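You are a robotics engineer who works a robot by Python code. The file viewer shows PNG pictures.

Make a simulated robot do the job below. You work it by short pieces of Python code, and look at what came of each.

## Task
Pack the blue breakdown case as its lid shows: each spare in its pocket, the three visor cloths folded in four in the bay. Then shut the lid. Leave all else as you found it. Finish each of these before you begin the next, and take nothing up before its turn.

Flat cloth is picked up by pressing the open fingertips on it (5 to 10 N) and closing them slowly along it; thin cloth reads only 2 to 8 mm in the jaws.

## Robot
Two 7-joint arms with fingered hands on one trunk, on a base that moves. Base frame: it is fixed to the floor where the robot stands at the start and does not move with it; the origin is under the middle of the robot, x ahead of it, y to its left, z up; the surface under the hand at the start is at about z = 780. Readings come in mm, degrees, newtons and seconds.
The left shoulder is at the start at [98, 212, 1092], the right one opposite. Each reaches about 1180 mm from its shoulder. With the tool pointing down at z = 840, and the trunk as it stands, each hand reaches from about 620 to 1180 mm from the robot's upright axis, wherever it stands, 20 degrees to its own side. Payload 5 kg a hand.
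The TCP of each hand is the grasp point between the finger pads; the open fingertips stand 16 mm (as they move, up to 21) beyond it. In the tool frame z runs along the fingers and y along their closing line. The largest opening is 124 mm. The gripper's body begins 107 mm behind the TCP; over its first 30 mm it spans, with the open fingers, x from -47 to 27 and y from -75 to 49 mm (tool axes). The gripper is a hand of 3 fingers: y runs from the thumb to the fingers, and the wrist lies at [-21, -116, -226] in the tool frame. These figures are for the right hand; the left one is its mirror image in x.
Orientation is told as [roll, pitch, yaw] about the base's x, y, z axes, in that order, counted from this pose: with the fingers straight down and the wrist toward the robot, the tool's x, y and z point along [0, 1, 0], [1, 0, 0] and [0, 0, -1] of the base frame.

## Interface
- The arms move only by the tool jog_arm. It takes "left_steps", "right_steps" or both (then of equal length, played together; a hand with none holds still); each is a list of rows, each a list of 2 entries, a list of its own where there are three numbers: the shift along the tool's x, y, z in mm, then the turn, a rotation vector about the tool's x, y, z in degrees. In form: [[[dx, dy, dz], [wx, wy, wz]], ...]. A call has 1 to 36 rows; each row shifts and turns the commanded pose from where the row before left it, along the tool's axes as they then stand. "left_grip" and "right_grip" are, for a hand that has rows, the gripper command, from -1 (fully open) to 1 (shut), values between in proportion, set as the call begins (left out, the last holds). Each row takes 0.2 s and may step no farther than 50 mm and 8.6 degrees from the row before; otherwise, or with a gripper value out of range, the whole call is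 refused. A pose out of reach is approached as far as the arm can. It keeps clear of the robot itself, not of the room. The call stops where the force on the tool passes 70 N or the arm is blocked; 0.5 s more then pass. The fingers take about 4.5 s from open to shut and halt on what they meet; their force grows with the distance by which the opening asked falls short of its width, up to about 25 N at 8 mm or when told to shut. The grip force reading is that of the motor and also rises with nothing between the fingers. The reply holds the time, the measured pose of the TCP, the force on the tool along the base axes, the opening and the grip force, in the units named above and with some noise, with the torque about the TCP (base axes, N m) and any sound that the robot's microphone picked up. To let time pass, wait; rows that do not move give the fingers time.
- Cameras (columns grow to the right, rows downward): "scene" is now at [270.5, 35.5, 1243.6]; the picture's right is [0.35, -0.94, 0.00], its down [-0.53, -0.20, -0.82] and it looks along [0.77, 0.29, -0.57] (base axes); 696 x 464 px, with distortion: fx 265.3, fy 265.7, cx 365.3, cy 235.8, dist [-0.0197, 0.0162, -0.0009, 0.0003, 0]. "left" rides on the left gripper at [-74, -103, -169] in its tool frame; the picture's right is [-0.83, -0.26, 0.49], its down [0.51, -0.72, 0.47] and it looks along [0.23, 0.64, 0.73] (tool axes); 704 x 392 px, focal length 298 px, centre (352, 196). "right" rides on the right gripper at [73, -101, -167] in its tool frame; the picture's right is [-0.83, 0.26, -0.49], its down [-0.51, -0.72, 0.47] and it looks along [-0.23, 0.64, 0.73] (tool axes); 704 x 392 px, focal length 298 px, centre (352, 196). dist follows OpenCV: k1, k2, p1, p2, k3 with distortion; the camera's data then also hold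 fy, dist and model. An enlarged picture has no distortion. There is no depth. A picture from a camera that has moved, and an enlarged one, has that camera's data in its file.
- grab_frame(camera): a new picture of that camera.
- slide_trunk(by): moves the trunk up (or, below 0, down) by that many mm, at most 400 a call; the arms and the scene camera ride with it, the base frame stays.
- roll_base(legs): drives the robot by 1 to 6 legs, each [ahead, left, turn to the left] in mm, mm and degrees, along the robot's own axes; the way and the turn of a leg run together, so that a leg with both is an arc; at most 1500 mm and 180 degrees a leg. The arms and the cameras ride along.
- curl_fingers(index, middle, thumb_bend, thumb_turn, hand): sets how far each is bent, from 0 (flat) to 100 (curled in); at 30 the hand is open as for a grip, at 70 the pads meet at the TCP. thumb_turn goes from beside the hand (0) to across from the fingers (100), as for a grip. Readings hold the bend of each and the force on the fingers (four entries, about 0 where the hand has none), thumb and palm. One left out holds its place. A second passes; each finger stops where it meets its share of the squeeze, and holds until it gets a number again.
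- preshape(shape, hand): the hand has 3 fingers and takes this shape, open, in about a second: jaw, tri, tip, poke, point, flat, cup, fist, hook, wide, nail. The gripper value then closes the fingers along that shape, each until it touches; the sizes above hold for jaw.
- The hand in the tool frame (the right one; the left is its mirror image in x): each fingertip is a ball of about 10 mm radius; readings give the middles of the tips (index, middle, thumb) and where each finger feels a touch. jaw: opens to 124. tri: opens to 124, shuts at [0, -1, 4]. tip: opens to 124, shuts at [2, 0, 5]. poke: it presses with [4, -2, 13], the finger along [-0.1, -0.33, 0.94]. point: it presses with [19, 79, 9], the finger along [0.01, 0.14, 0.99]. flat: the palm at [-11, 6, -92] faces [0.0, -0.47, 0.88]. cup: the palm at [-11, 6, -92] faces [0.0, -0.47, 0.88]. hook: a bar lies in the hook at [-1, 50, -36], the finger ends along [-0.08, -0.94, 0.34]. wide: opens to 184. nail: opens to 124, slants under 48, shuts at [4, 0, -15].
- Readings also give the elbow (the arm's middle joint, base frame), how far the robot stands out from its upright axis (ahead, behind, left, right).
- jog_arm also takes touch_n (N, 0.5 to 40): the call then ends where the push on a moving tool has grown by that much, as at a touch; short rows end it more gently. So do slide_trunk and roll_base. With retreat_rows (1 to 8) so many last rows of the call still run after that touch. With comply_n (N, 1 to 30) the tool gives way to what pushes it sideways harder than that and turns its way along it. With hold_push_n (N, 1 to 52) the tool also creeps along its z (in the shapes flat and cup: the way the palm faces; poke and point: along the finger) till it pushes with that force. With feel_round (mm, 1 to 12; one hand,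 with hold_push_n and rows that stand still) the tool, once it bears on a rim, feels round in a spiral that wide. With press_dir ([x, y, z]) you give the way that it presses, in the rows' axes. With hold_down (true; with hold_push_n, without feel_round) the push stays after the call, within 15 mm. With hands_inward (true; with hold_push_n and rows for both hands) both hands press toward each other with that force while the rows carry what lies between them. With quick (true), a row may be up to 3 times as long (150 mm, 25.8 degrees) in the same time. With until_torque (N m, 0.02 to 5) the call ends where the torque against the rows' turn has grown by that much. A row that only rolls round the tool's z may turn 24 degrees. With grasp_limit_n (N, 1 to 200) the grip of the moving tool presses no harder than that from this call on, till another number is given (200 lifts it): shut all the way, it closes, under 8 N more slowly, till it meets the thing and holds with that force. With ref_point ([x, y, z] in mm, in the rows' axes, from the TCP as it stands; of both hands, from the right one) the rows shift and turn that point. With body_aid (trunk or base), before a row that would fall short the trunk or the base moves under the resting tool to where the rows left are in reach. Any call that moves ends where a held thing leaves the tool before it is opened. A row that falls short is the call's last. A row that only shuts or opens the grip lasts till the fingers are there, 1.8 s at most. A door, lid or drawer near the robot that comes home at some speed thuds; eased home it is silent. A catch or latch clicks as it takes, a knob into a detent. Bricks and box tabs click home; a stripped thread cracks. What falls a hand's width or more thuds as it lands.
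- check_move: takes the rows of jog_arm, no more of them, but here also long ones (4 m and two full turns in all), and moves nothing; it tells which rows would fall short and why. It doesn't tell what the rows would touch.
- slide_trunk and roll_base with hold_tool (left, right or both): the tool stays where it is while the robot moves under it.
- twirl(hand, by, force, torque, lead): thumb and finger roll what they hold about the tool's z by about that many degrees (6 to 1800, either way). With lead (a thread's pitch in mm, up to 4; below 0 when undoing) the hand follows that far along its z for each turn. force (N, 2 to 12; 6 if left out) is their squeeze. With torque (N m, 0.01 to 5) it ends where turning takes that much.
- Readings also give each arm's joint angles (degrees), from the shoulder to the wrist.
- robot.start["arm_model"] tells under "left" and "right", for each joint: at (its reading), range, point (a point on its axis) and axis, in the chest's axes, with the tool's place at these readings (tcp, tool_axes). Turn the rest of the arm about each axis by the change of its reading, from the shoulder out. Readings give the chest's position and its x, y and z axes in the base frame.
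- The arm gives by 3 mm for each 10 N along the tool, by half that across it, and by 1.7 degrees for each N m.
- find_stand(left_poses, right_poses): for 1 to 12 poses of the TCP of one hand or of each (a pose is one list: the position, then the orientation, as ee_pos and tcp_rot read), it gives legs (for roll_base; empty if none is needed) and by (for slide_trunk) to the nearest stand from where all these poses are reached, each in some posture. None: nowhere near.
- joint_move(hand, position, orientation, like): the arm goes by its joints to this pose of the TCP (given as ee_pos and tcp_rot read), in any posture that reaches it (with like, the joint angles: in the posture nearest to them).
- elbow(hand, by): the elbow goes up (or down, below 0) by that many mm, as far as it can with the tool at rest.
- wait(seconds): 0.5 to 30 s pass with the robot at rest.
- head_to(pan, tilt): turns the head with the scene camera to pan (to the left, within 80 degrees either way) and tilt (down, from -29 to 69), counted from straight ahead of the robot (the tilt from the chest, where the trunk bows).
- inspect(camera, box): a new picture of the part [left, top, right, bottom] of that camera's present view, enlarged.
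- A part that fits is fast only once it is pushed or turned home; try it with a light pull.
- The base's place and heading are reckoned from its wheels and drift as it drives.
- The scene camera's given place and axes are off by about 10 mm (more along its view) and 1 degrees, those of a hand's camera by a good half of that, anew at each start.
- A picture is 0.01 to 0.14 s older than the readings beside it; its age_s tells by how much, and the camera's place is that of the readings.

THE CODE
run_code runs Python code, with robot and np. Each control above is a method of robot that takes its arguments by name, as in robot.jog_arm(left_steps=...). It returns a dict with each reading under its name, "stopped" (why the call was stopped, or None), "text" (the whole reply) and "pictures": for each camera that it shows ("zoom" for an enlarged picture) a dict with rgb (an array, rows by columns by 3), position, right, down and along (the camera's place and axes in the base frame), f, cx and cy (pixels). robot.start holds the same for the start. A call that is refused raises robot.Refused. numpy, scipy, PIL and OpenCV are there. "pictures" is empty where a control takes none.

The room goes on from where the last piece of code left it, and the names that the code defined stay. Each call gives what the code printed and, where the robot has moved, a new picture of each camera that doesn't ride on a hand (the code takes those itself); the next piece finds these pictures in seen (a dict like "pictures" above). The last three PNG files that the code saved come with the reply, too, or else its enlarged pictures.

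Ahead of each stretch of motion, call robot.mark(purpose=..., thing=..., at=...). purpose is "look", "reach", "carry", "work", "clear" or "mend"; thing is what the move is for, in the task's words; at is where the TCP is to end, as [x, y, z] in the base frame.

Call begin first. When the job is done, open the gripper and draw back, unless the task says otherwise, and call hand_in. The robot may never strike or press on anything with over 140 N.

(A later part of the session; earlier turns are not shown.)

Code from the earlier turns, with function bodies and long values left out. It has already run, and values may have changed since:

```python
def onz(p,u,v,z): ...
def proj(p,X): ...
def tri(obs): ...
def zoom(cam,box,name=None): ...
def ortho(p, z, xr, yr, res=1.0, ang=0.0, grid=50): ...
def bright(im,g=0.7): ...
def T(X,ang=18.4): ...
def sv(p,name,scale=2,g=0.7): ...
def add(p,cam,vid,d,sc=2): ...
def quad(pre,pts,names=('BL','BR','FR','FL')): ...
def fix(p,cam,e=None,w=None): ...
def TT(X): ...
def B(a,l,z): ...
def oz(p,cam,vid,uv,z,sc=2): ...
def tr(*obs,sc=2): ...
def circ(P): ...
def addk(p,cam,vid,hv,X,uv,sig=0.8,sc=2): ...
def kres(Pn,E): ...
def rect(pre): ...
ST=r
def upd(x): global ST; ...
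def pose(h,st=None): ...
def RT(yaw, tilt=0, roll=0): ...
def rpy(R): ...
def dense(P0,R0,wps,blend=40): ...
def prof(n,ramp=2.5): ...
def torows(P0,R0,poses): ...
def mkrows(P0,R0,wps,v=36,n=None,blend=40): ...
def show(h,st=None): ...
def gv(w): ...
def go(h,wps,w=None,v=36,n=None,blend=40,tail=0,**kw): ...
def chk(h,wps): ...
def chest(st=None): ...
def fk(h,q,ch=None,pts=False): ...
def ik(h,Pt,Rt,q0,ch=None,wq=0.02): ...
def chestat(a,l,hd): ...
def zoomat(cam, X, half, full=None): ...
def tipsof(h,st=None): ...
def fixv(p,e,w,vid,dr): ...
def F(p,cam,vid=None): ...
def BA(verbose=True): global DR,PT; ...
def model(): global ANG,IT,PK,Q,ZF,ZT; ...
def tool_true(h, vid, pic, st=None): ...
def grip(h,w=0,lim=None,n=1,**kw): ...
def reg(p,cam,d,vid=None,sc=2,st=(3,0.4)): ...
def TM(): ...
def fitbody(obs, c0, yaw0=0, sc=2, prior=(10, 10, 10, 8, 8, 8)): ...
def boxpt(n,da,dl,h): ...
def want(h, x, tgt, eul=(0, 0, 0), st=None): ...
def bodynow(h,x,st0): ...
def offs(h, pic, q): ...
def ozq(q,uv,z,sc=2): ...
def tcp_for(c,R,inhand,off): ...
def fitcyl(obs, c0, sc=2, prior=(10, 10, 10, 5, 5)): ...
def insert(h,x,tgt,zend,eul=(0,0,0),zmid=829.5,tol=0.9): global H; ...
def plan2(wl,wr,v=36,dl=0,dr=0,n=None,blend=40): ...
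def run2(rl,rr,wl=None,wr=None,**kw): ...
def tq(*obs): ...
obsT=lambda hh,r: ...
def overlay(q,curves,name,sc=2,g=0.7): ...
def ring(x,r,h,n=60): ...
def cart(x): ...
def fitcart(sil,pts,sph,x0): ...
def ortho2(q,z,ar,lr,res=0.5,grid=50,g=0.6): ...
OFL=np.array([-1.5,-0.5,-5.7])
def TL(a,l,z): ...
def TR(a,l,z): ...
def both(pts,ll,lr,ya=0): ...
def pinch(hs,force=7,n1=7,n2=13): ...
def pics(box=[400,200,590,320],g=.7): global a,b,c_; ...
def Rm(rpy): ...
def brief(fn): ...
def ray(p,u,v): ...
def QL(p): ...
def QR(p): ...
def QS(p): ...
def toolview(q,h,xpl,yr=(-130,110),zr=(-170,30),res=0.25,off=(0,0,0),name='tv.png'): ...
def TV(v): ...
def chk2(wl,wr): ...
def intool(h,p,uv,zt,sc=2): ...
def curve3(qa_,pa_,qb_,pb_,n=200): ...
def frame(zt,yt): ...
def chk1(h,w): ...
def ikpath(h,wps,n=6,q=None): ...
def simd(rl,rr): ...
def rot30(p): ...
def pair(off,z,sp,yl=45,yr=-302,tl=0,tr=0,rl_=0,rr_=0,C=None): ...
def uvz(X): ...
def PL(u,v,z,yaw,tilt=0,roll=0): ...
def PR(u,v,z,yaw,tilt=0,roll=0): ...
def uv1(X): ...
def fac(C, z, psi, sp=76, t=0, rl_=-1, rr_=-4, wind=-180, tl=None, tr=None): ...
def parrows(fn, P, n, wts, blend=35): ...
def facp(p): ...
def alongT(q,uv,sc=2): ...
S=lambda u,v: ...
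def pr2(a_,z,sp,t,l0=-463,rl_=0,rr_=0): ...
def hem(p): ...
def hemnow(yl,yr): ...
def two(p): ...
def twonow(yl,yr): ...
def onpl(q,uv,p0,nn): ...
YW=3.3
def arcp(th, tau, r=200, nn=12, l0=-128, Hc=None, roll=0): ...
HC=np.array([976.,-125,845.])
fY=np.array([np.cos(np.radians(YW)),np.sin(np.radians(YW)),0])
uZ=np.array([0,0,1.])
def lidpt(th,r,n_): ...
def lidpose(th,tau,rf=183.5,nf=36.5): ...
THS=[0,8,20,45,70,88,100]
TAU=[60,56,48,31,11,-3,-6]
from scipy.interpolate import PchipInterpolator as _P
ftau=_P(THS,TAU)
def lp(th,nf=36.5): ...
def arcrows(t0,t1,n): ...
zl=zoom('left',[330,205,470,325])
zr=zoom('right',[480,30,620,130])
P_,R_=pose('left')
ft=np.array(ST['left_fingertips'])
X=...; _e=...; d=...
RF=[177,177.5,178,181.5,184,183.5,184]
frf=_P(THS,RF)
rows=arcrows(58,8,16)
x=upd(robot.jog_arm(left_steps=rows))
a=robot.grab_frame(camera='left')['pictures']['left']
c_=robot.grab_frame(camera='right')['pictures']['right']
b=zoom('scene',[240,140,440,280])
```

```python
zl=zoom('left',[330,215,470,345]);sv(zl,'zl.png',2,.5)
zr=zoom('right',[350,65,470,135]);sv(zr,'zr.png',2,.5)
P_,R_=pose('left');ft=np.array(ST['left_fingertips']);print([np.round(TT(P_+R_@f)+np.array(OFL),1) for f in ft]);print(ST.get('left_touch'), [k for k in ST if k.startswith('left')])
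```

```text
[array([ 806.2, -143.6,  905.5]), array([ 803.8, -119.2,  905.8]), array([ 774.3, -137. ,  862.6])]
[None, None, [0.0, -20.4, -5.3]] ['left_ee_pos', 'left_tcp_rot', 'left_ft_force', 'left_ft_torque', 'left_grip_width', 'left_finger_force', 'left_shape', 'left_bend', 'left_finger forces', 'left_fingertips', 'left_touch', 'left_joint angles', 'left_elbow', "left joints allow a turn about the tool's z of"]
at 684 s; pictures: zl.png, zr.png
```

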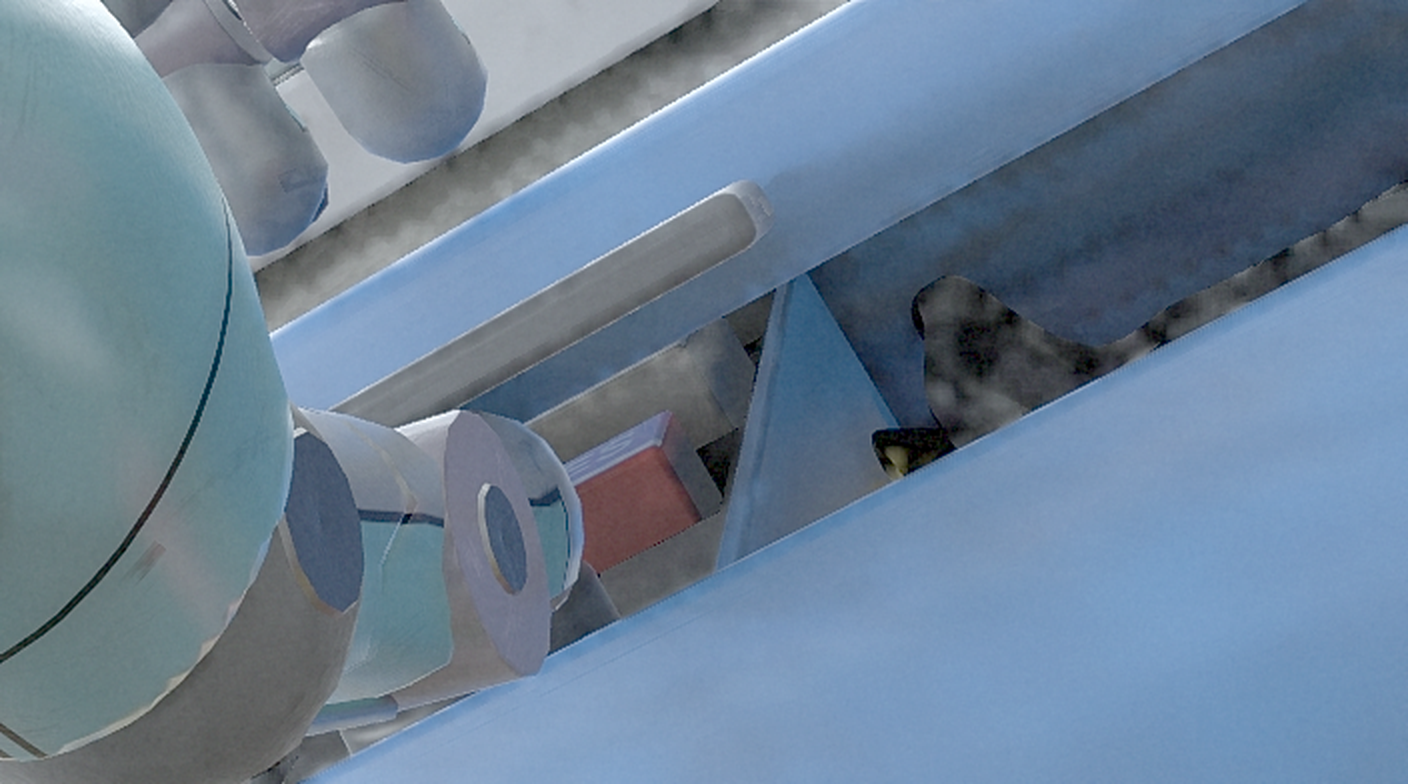

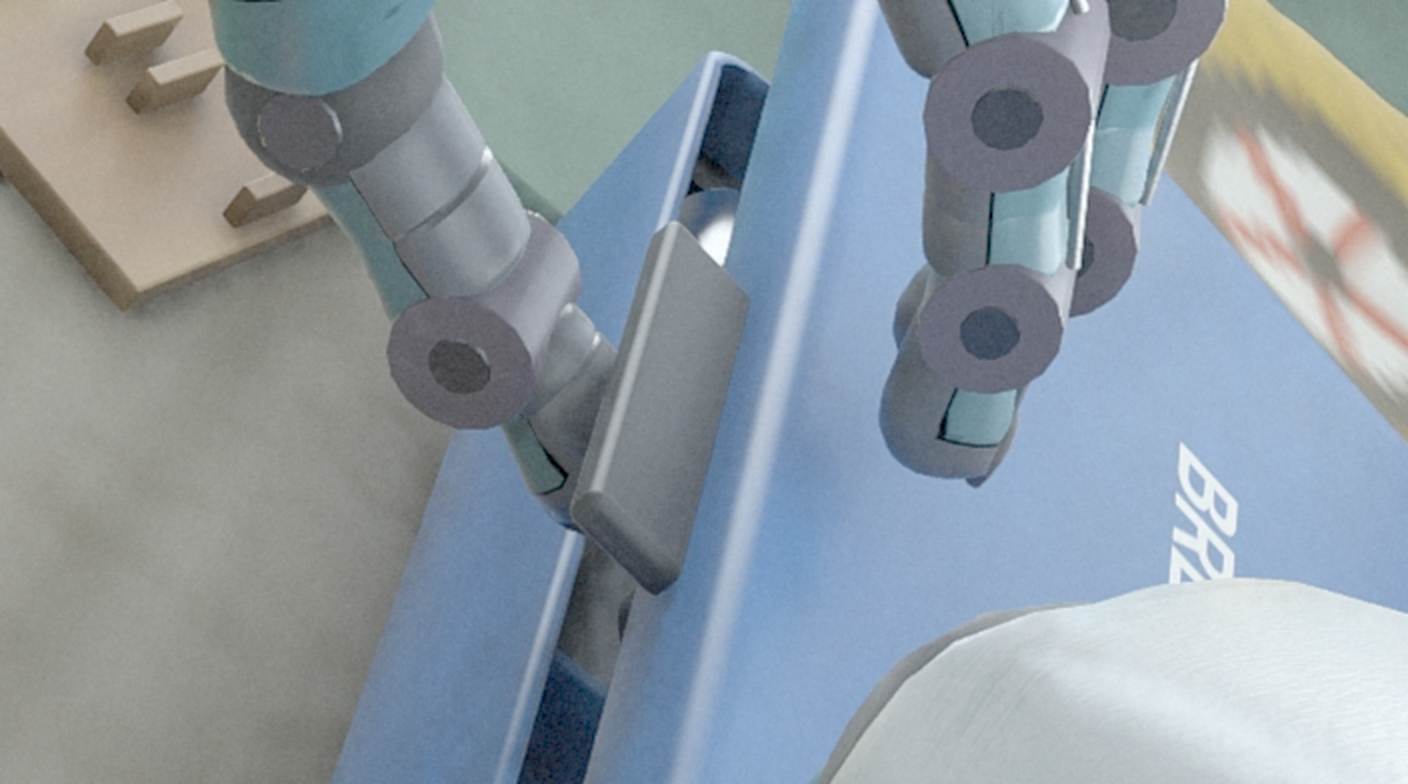

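```python
P_,R_=pose('left')
offs=[(-1.5,-1.5),(-3.2,-4.5),(-4.6,-8),(-5,-12),(-5,-16),(-5,-19.5),(-5,-22.5),(-5,-25),(-5,-27.5),(-5,-30),(-5,-32),(-5,-34),(-5,-36),(-5,-38)]
rows=torows(P_,R_,[(P_+B(*(fY*da+uZ*dz)),R_) for da,dz in offs])
x=upd(robot.jog_arm(left_steps=rows,touch_n=8));show('left');print(x['stopped'],[l for l in x['text'].split('\n') if 'sound' in l],ST['left_finger forces'],ST['left_touch'])
a=robot.grab_frame(camera='left')['pictures']['left'];sv(a,'a.png',2,.6)
zr=zoom('right',[330,60,490,170]);sv(zr,'zr.png',2,.5)
b=zoom('scene',[240,140,440,280]);sv(b,'b.png',2,.6)
```

```text
left t 687.8 T [ 782.9 -135.6  861.4] rpy [  0.4 -56.2   2.8] w 33.3 gf 0.1 F [0.3, 1.2, 5.3] stop stopped in row 14 (left hand): the force on the tool changed by as much as was asked; the commanded pose now lies on the row's line, as far along as the tool got chest z 1102.8
stopped in row 14 (left hand): the force on the tool changed by as much as was asked; the commanded pose now lies on the row's line, as far along as the tool got [] [2.0, 3.6, 0.1, 0.0, 0.0, 0.1] [[-9.1, 18.1, 9.5], [18.5, 22.7, 14.1], None]
at 688 s; pictures: scene, a.png, zr.png, b.png
```

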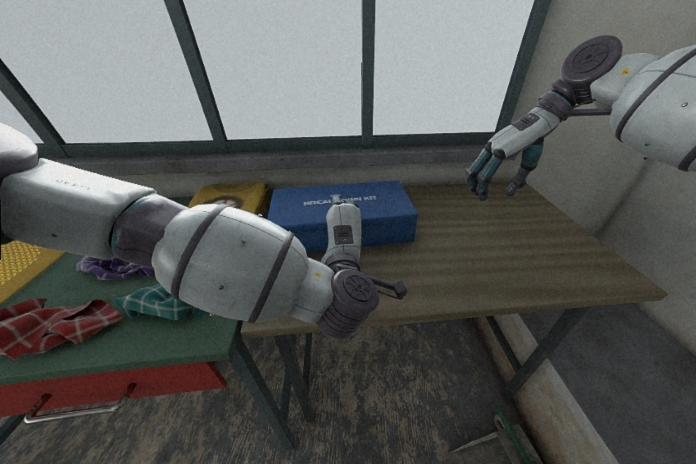

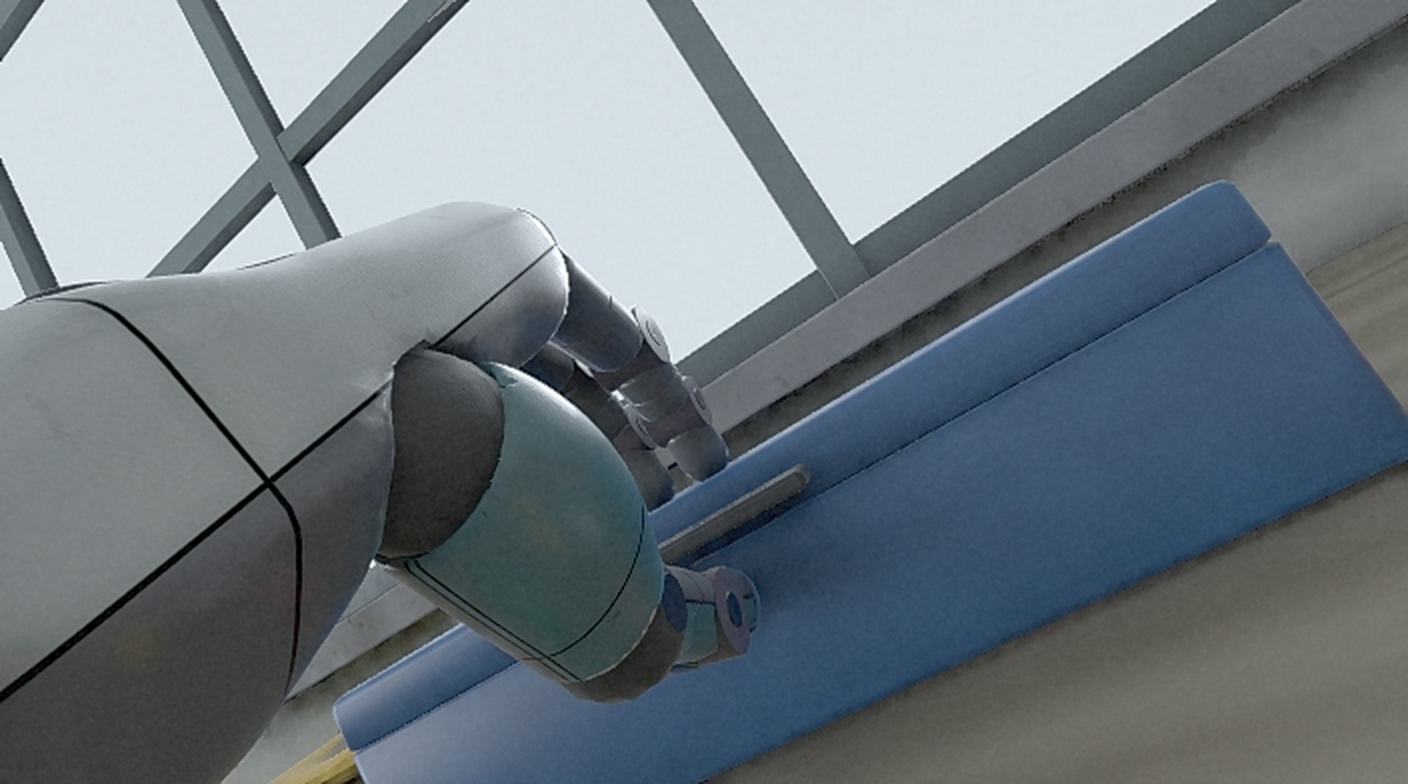

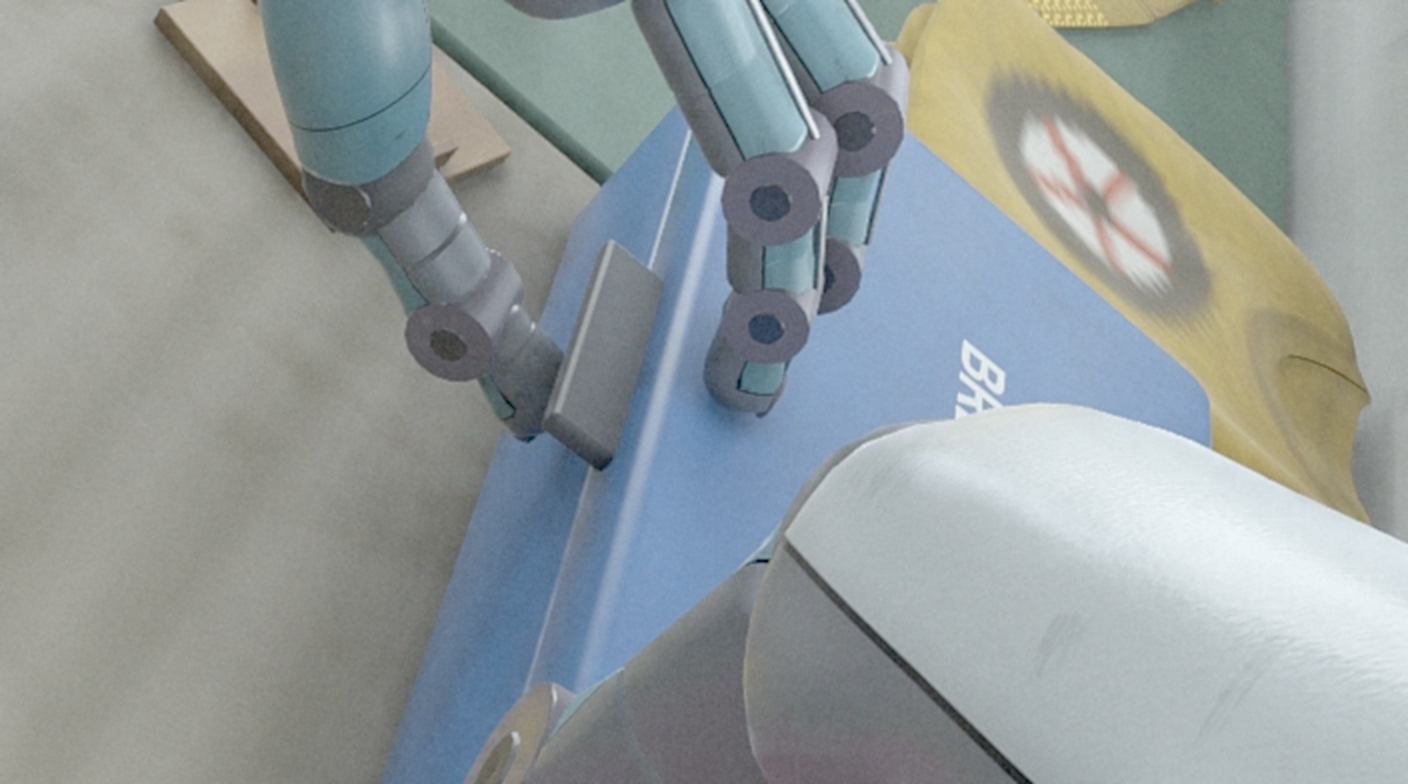

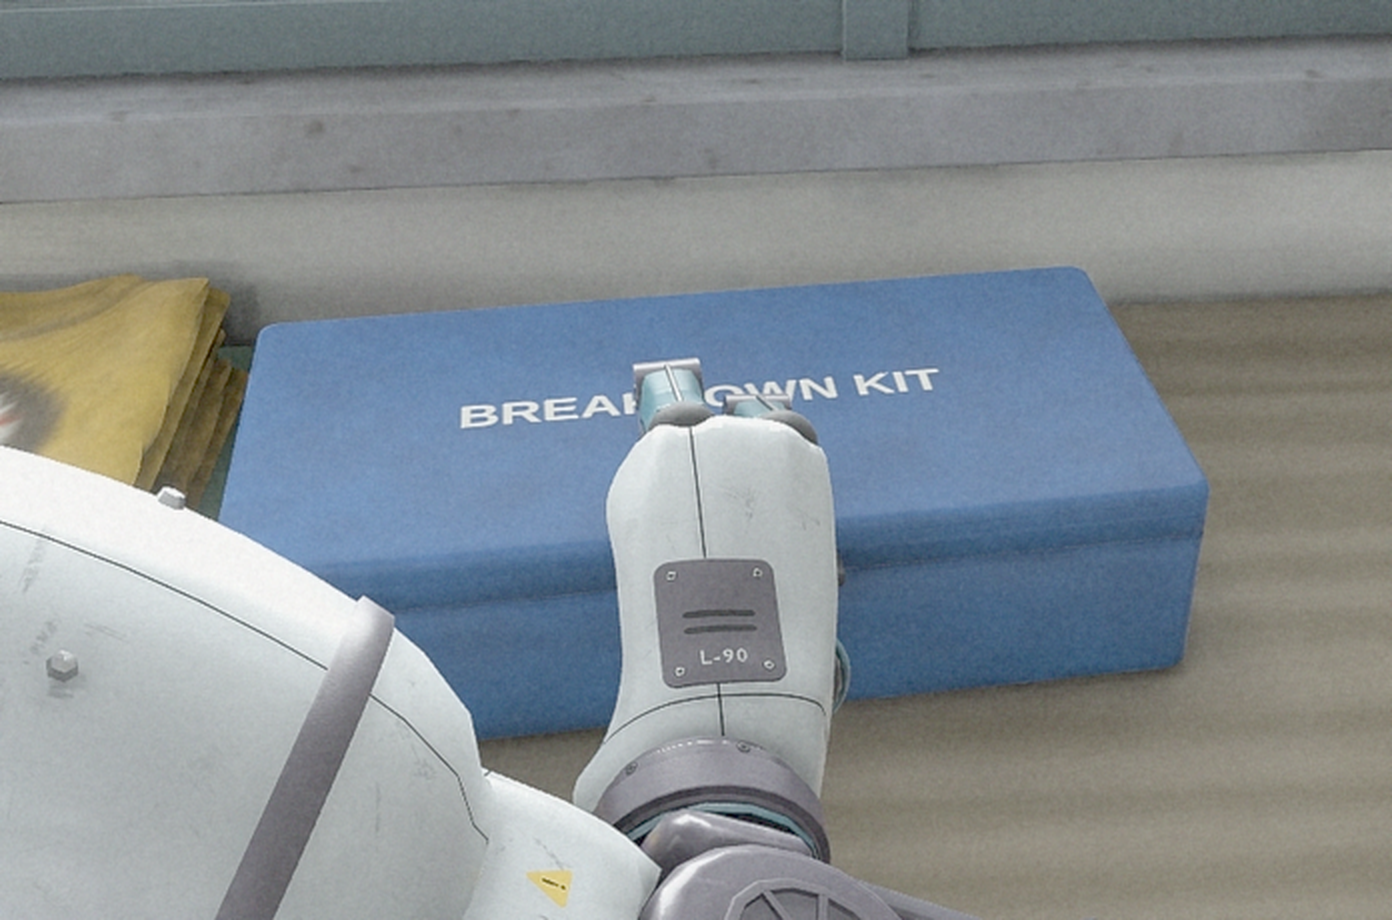

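```python
print([l for l in x['text'].split('\n') if any(k in l.lower() for k in ('click','thud','micro','hear','sound'))])
P_,R_=pose('left')
wl=[(P_+B(*(-fY*3+uZ*4)),R_),(P_+B(*(-fY*45+uZ*8)),R_),(TL(690,-60,975),RT(YW,28,0))]
print(chk1('left',wl))
robot.mark(purpose='clear',thing='lid of the breakdown case',at=wl[-1][0].tolist())
x=go('left',wl,90,v=20,blend=25)
a=robot.grab_frame(camera='left')['pictures']['left'];sv(a,'a.png',2,.6)
b=zoom('scene',[230,150,450,300]);sv(b,'b.png',2,.6)
```

```text
['heard: click']
every row is in reach
left t 690.6 T [692.5 -59.3 980.2] rpy [  0.  -27.6   3.2] w 89.7 gf 0.1 F [0.4, 1.6, -0.3] stop None chest z 1102.7
at 691 s; pictures: scene, a.png, b.png
```

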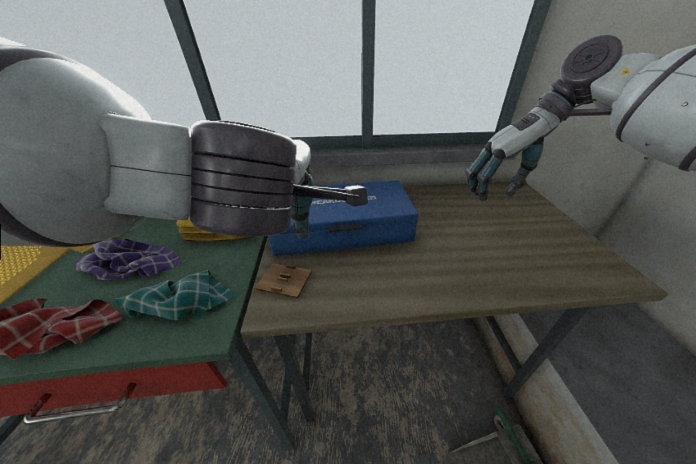

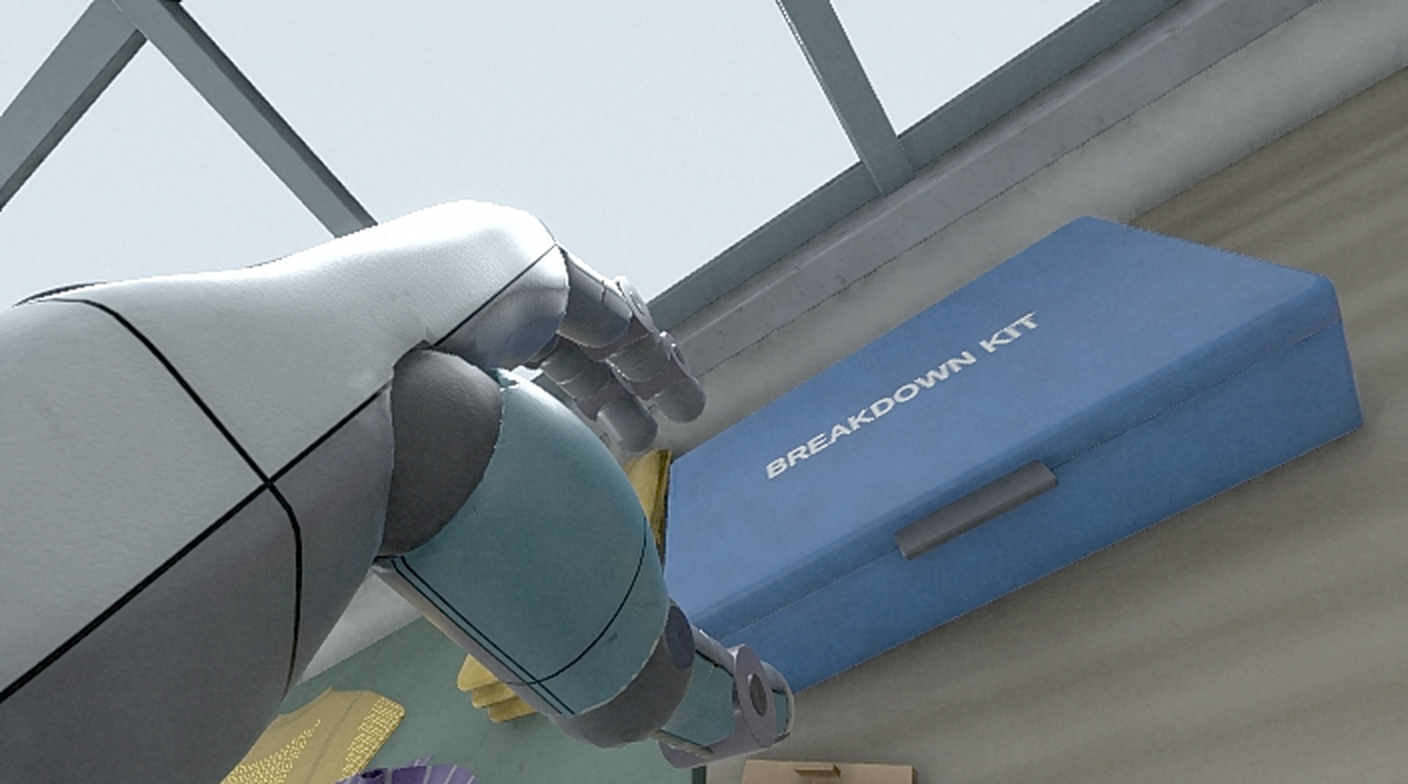

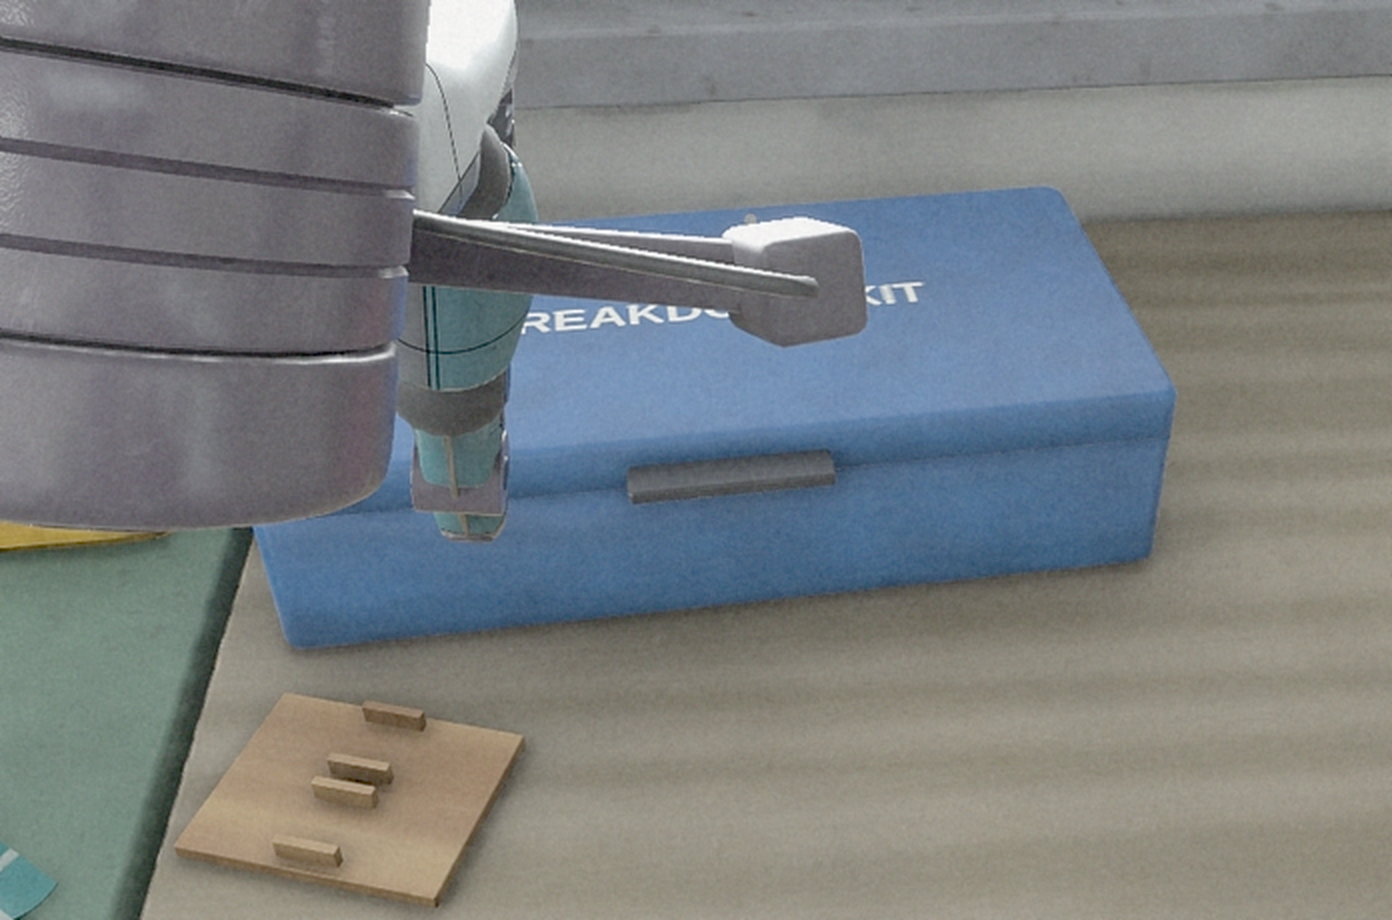

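Request:
hand_in()

```text
Handed in.
```

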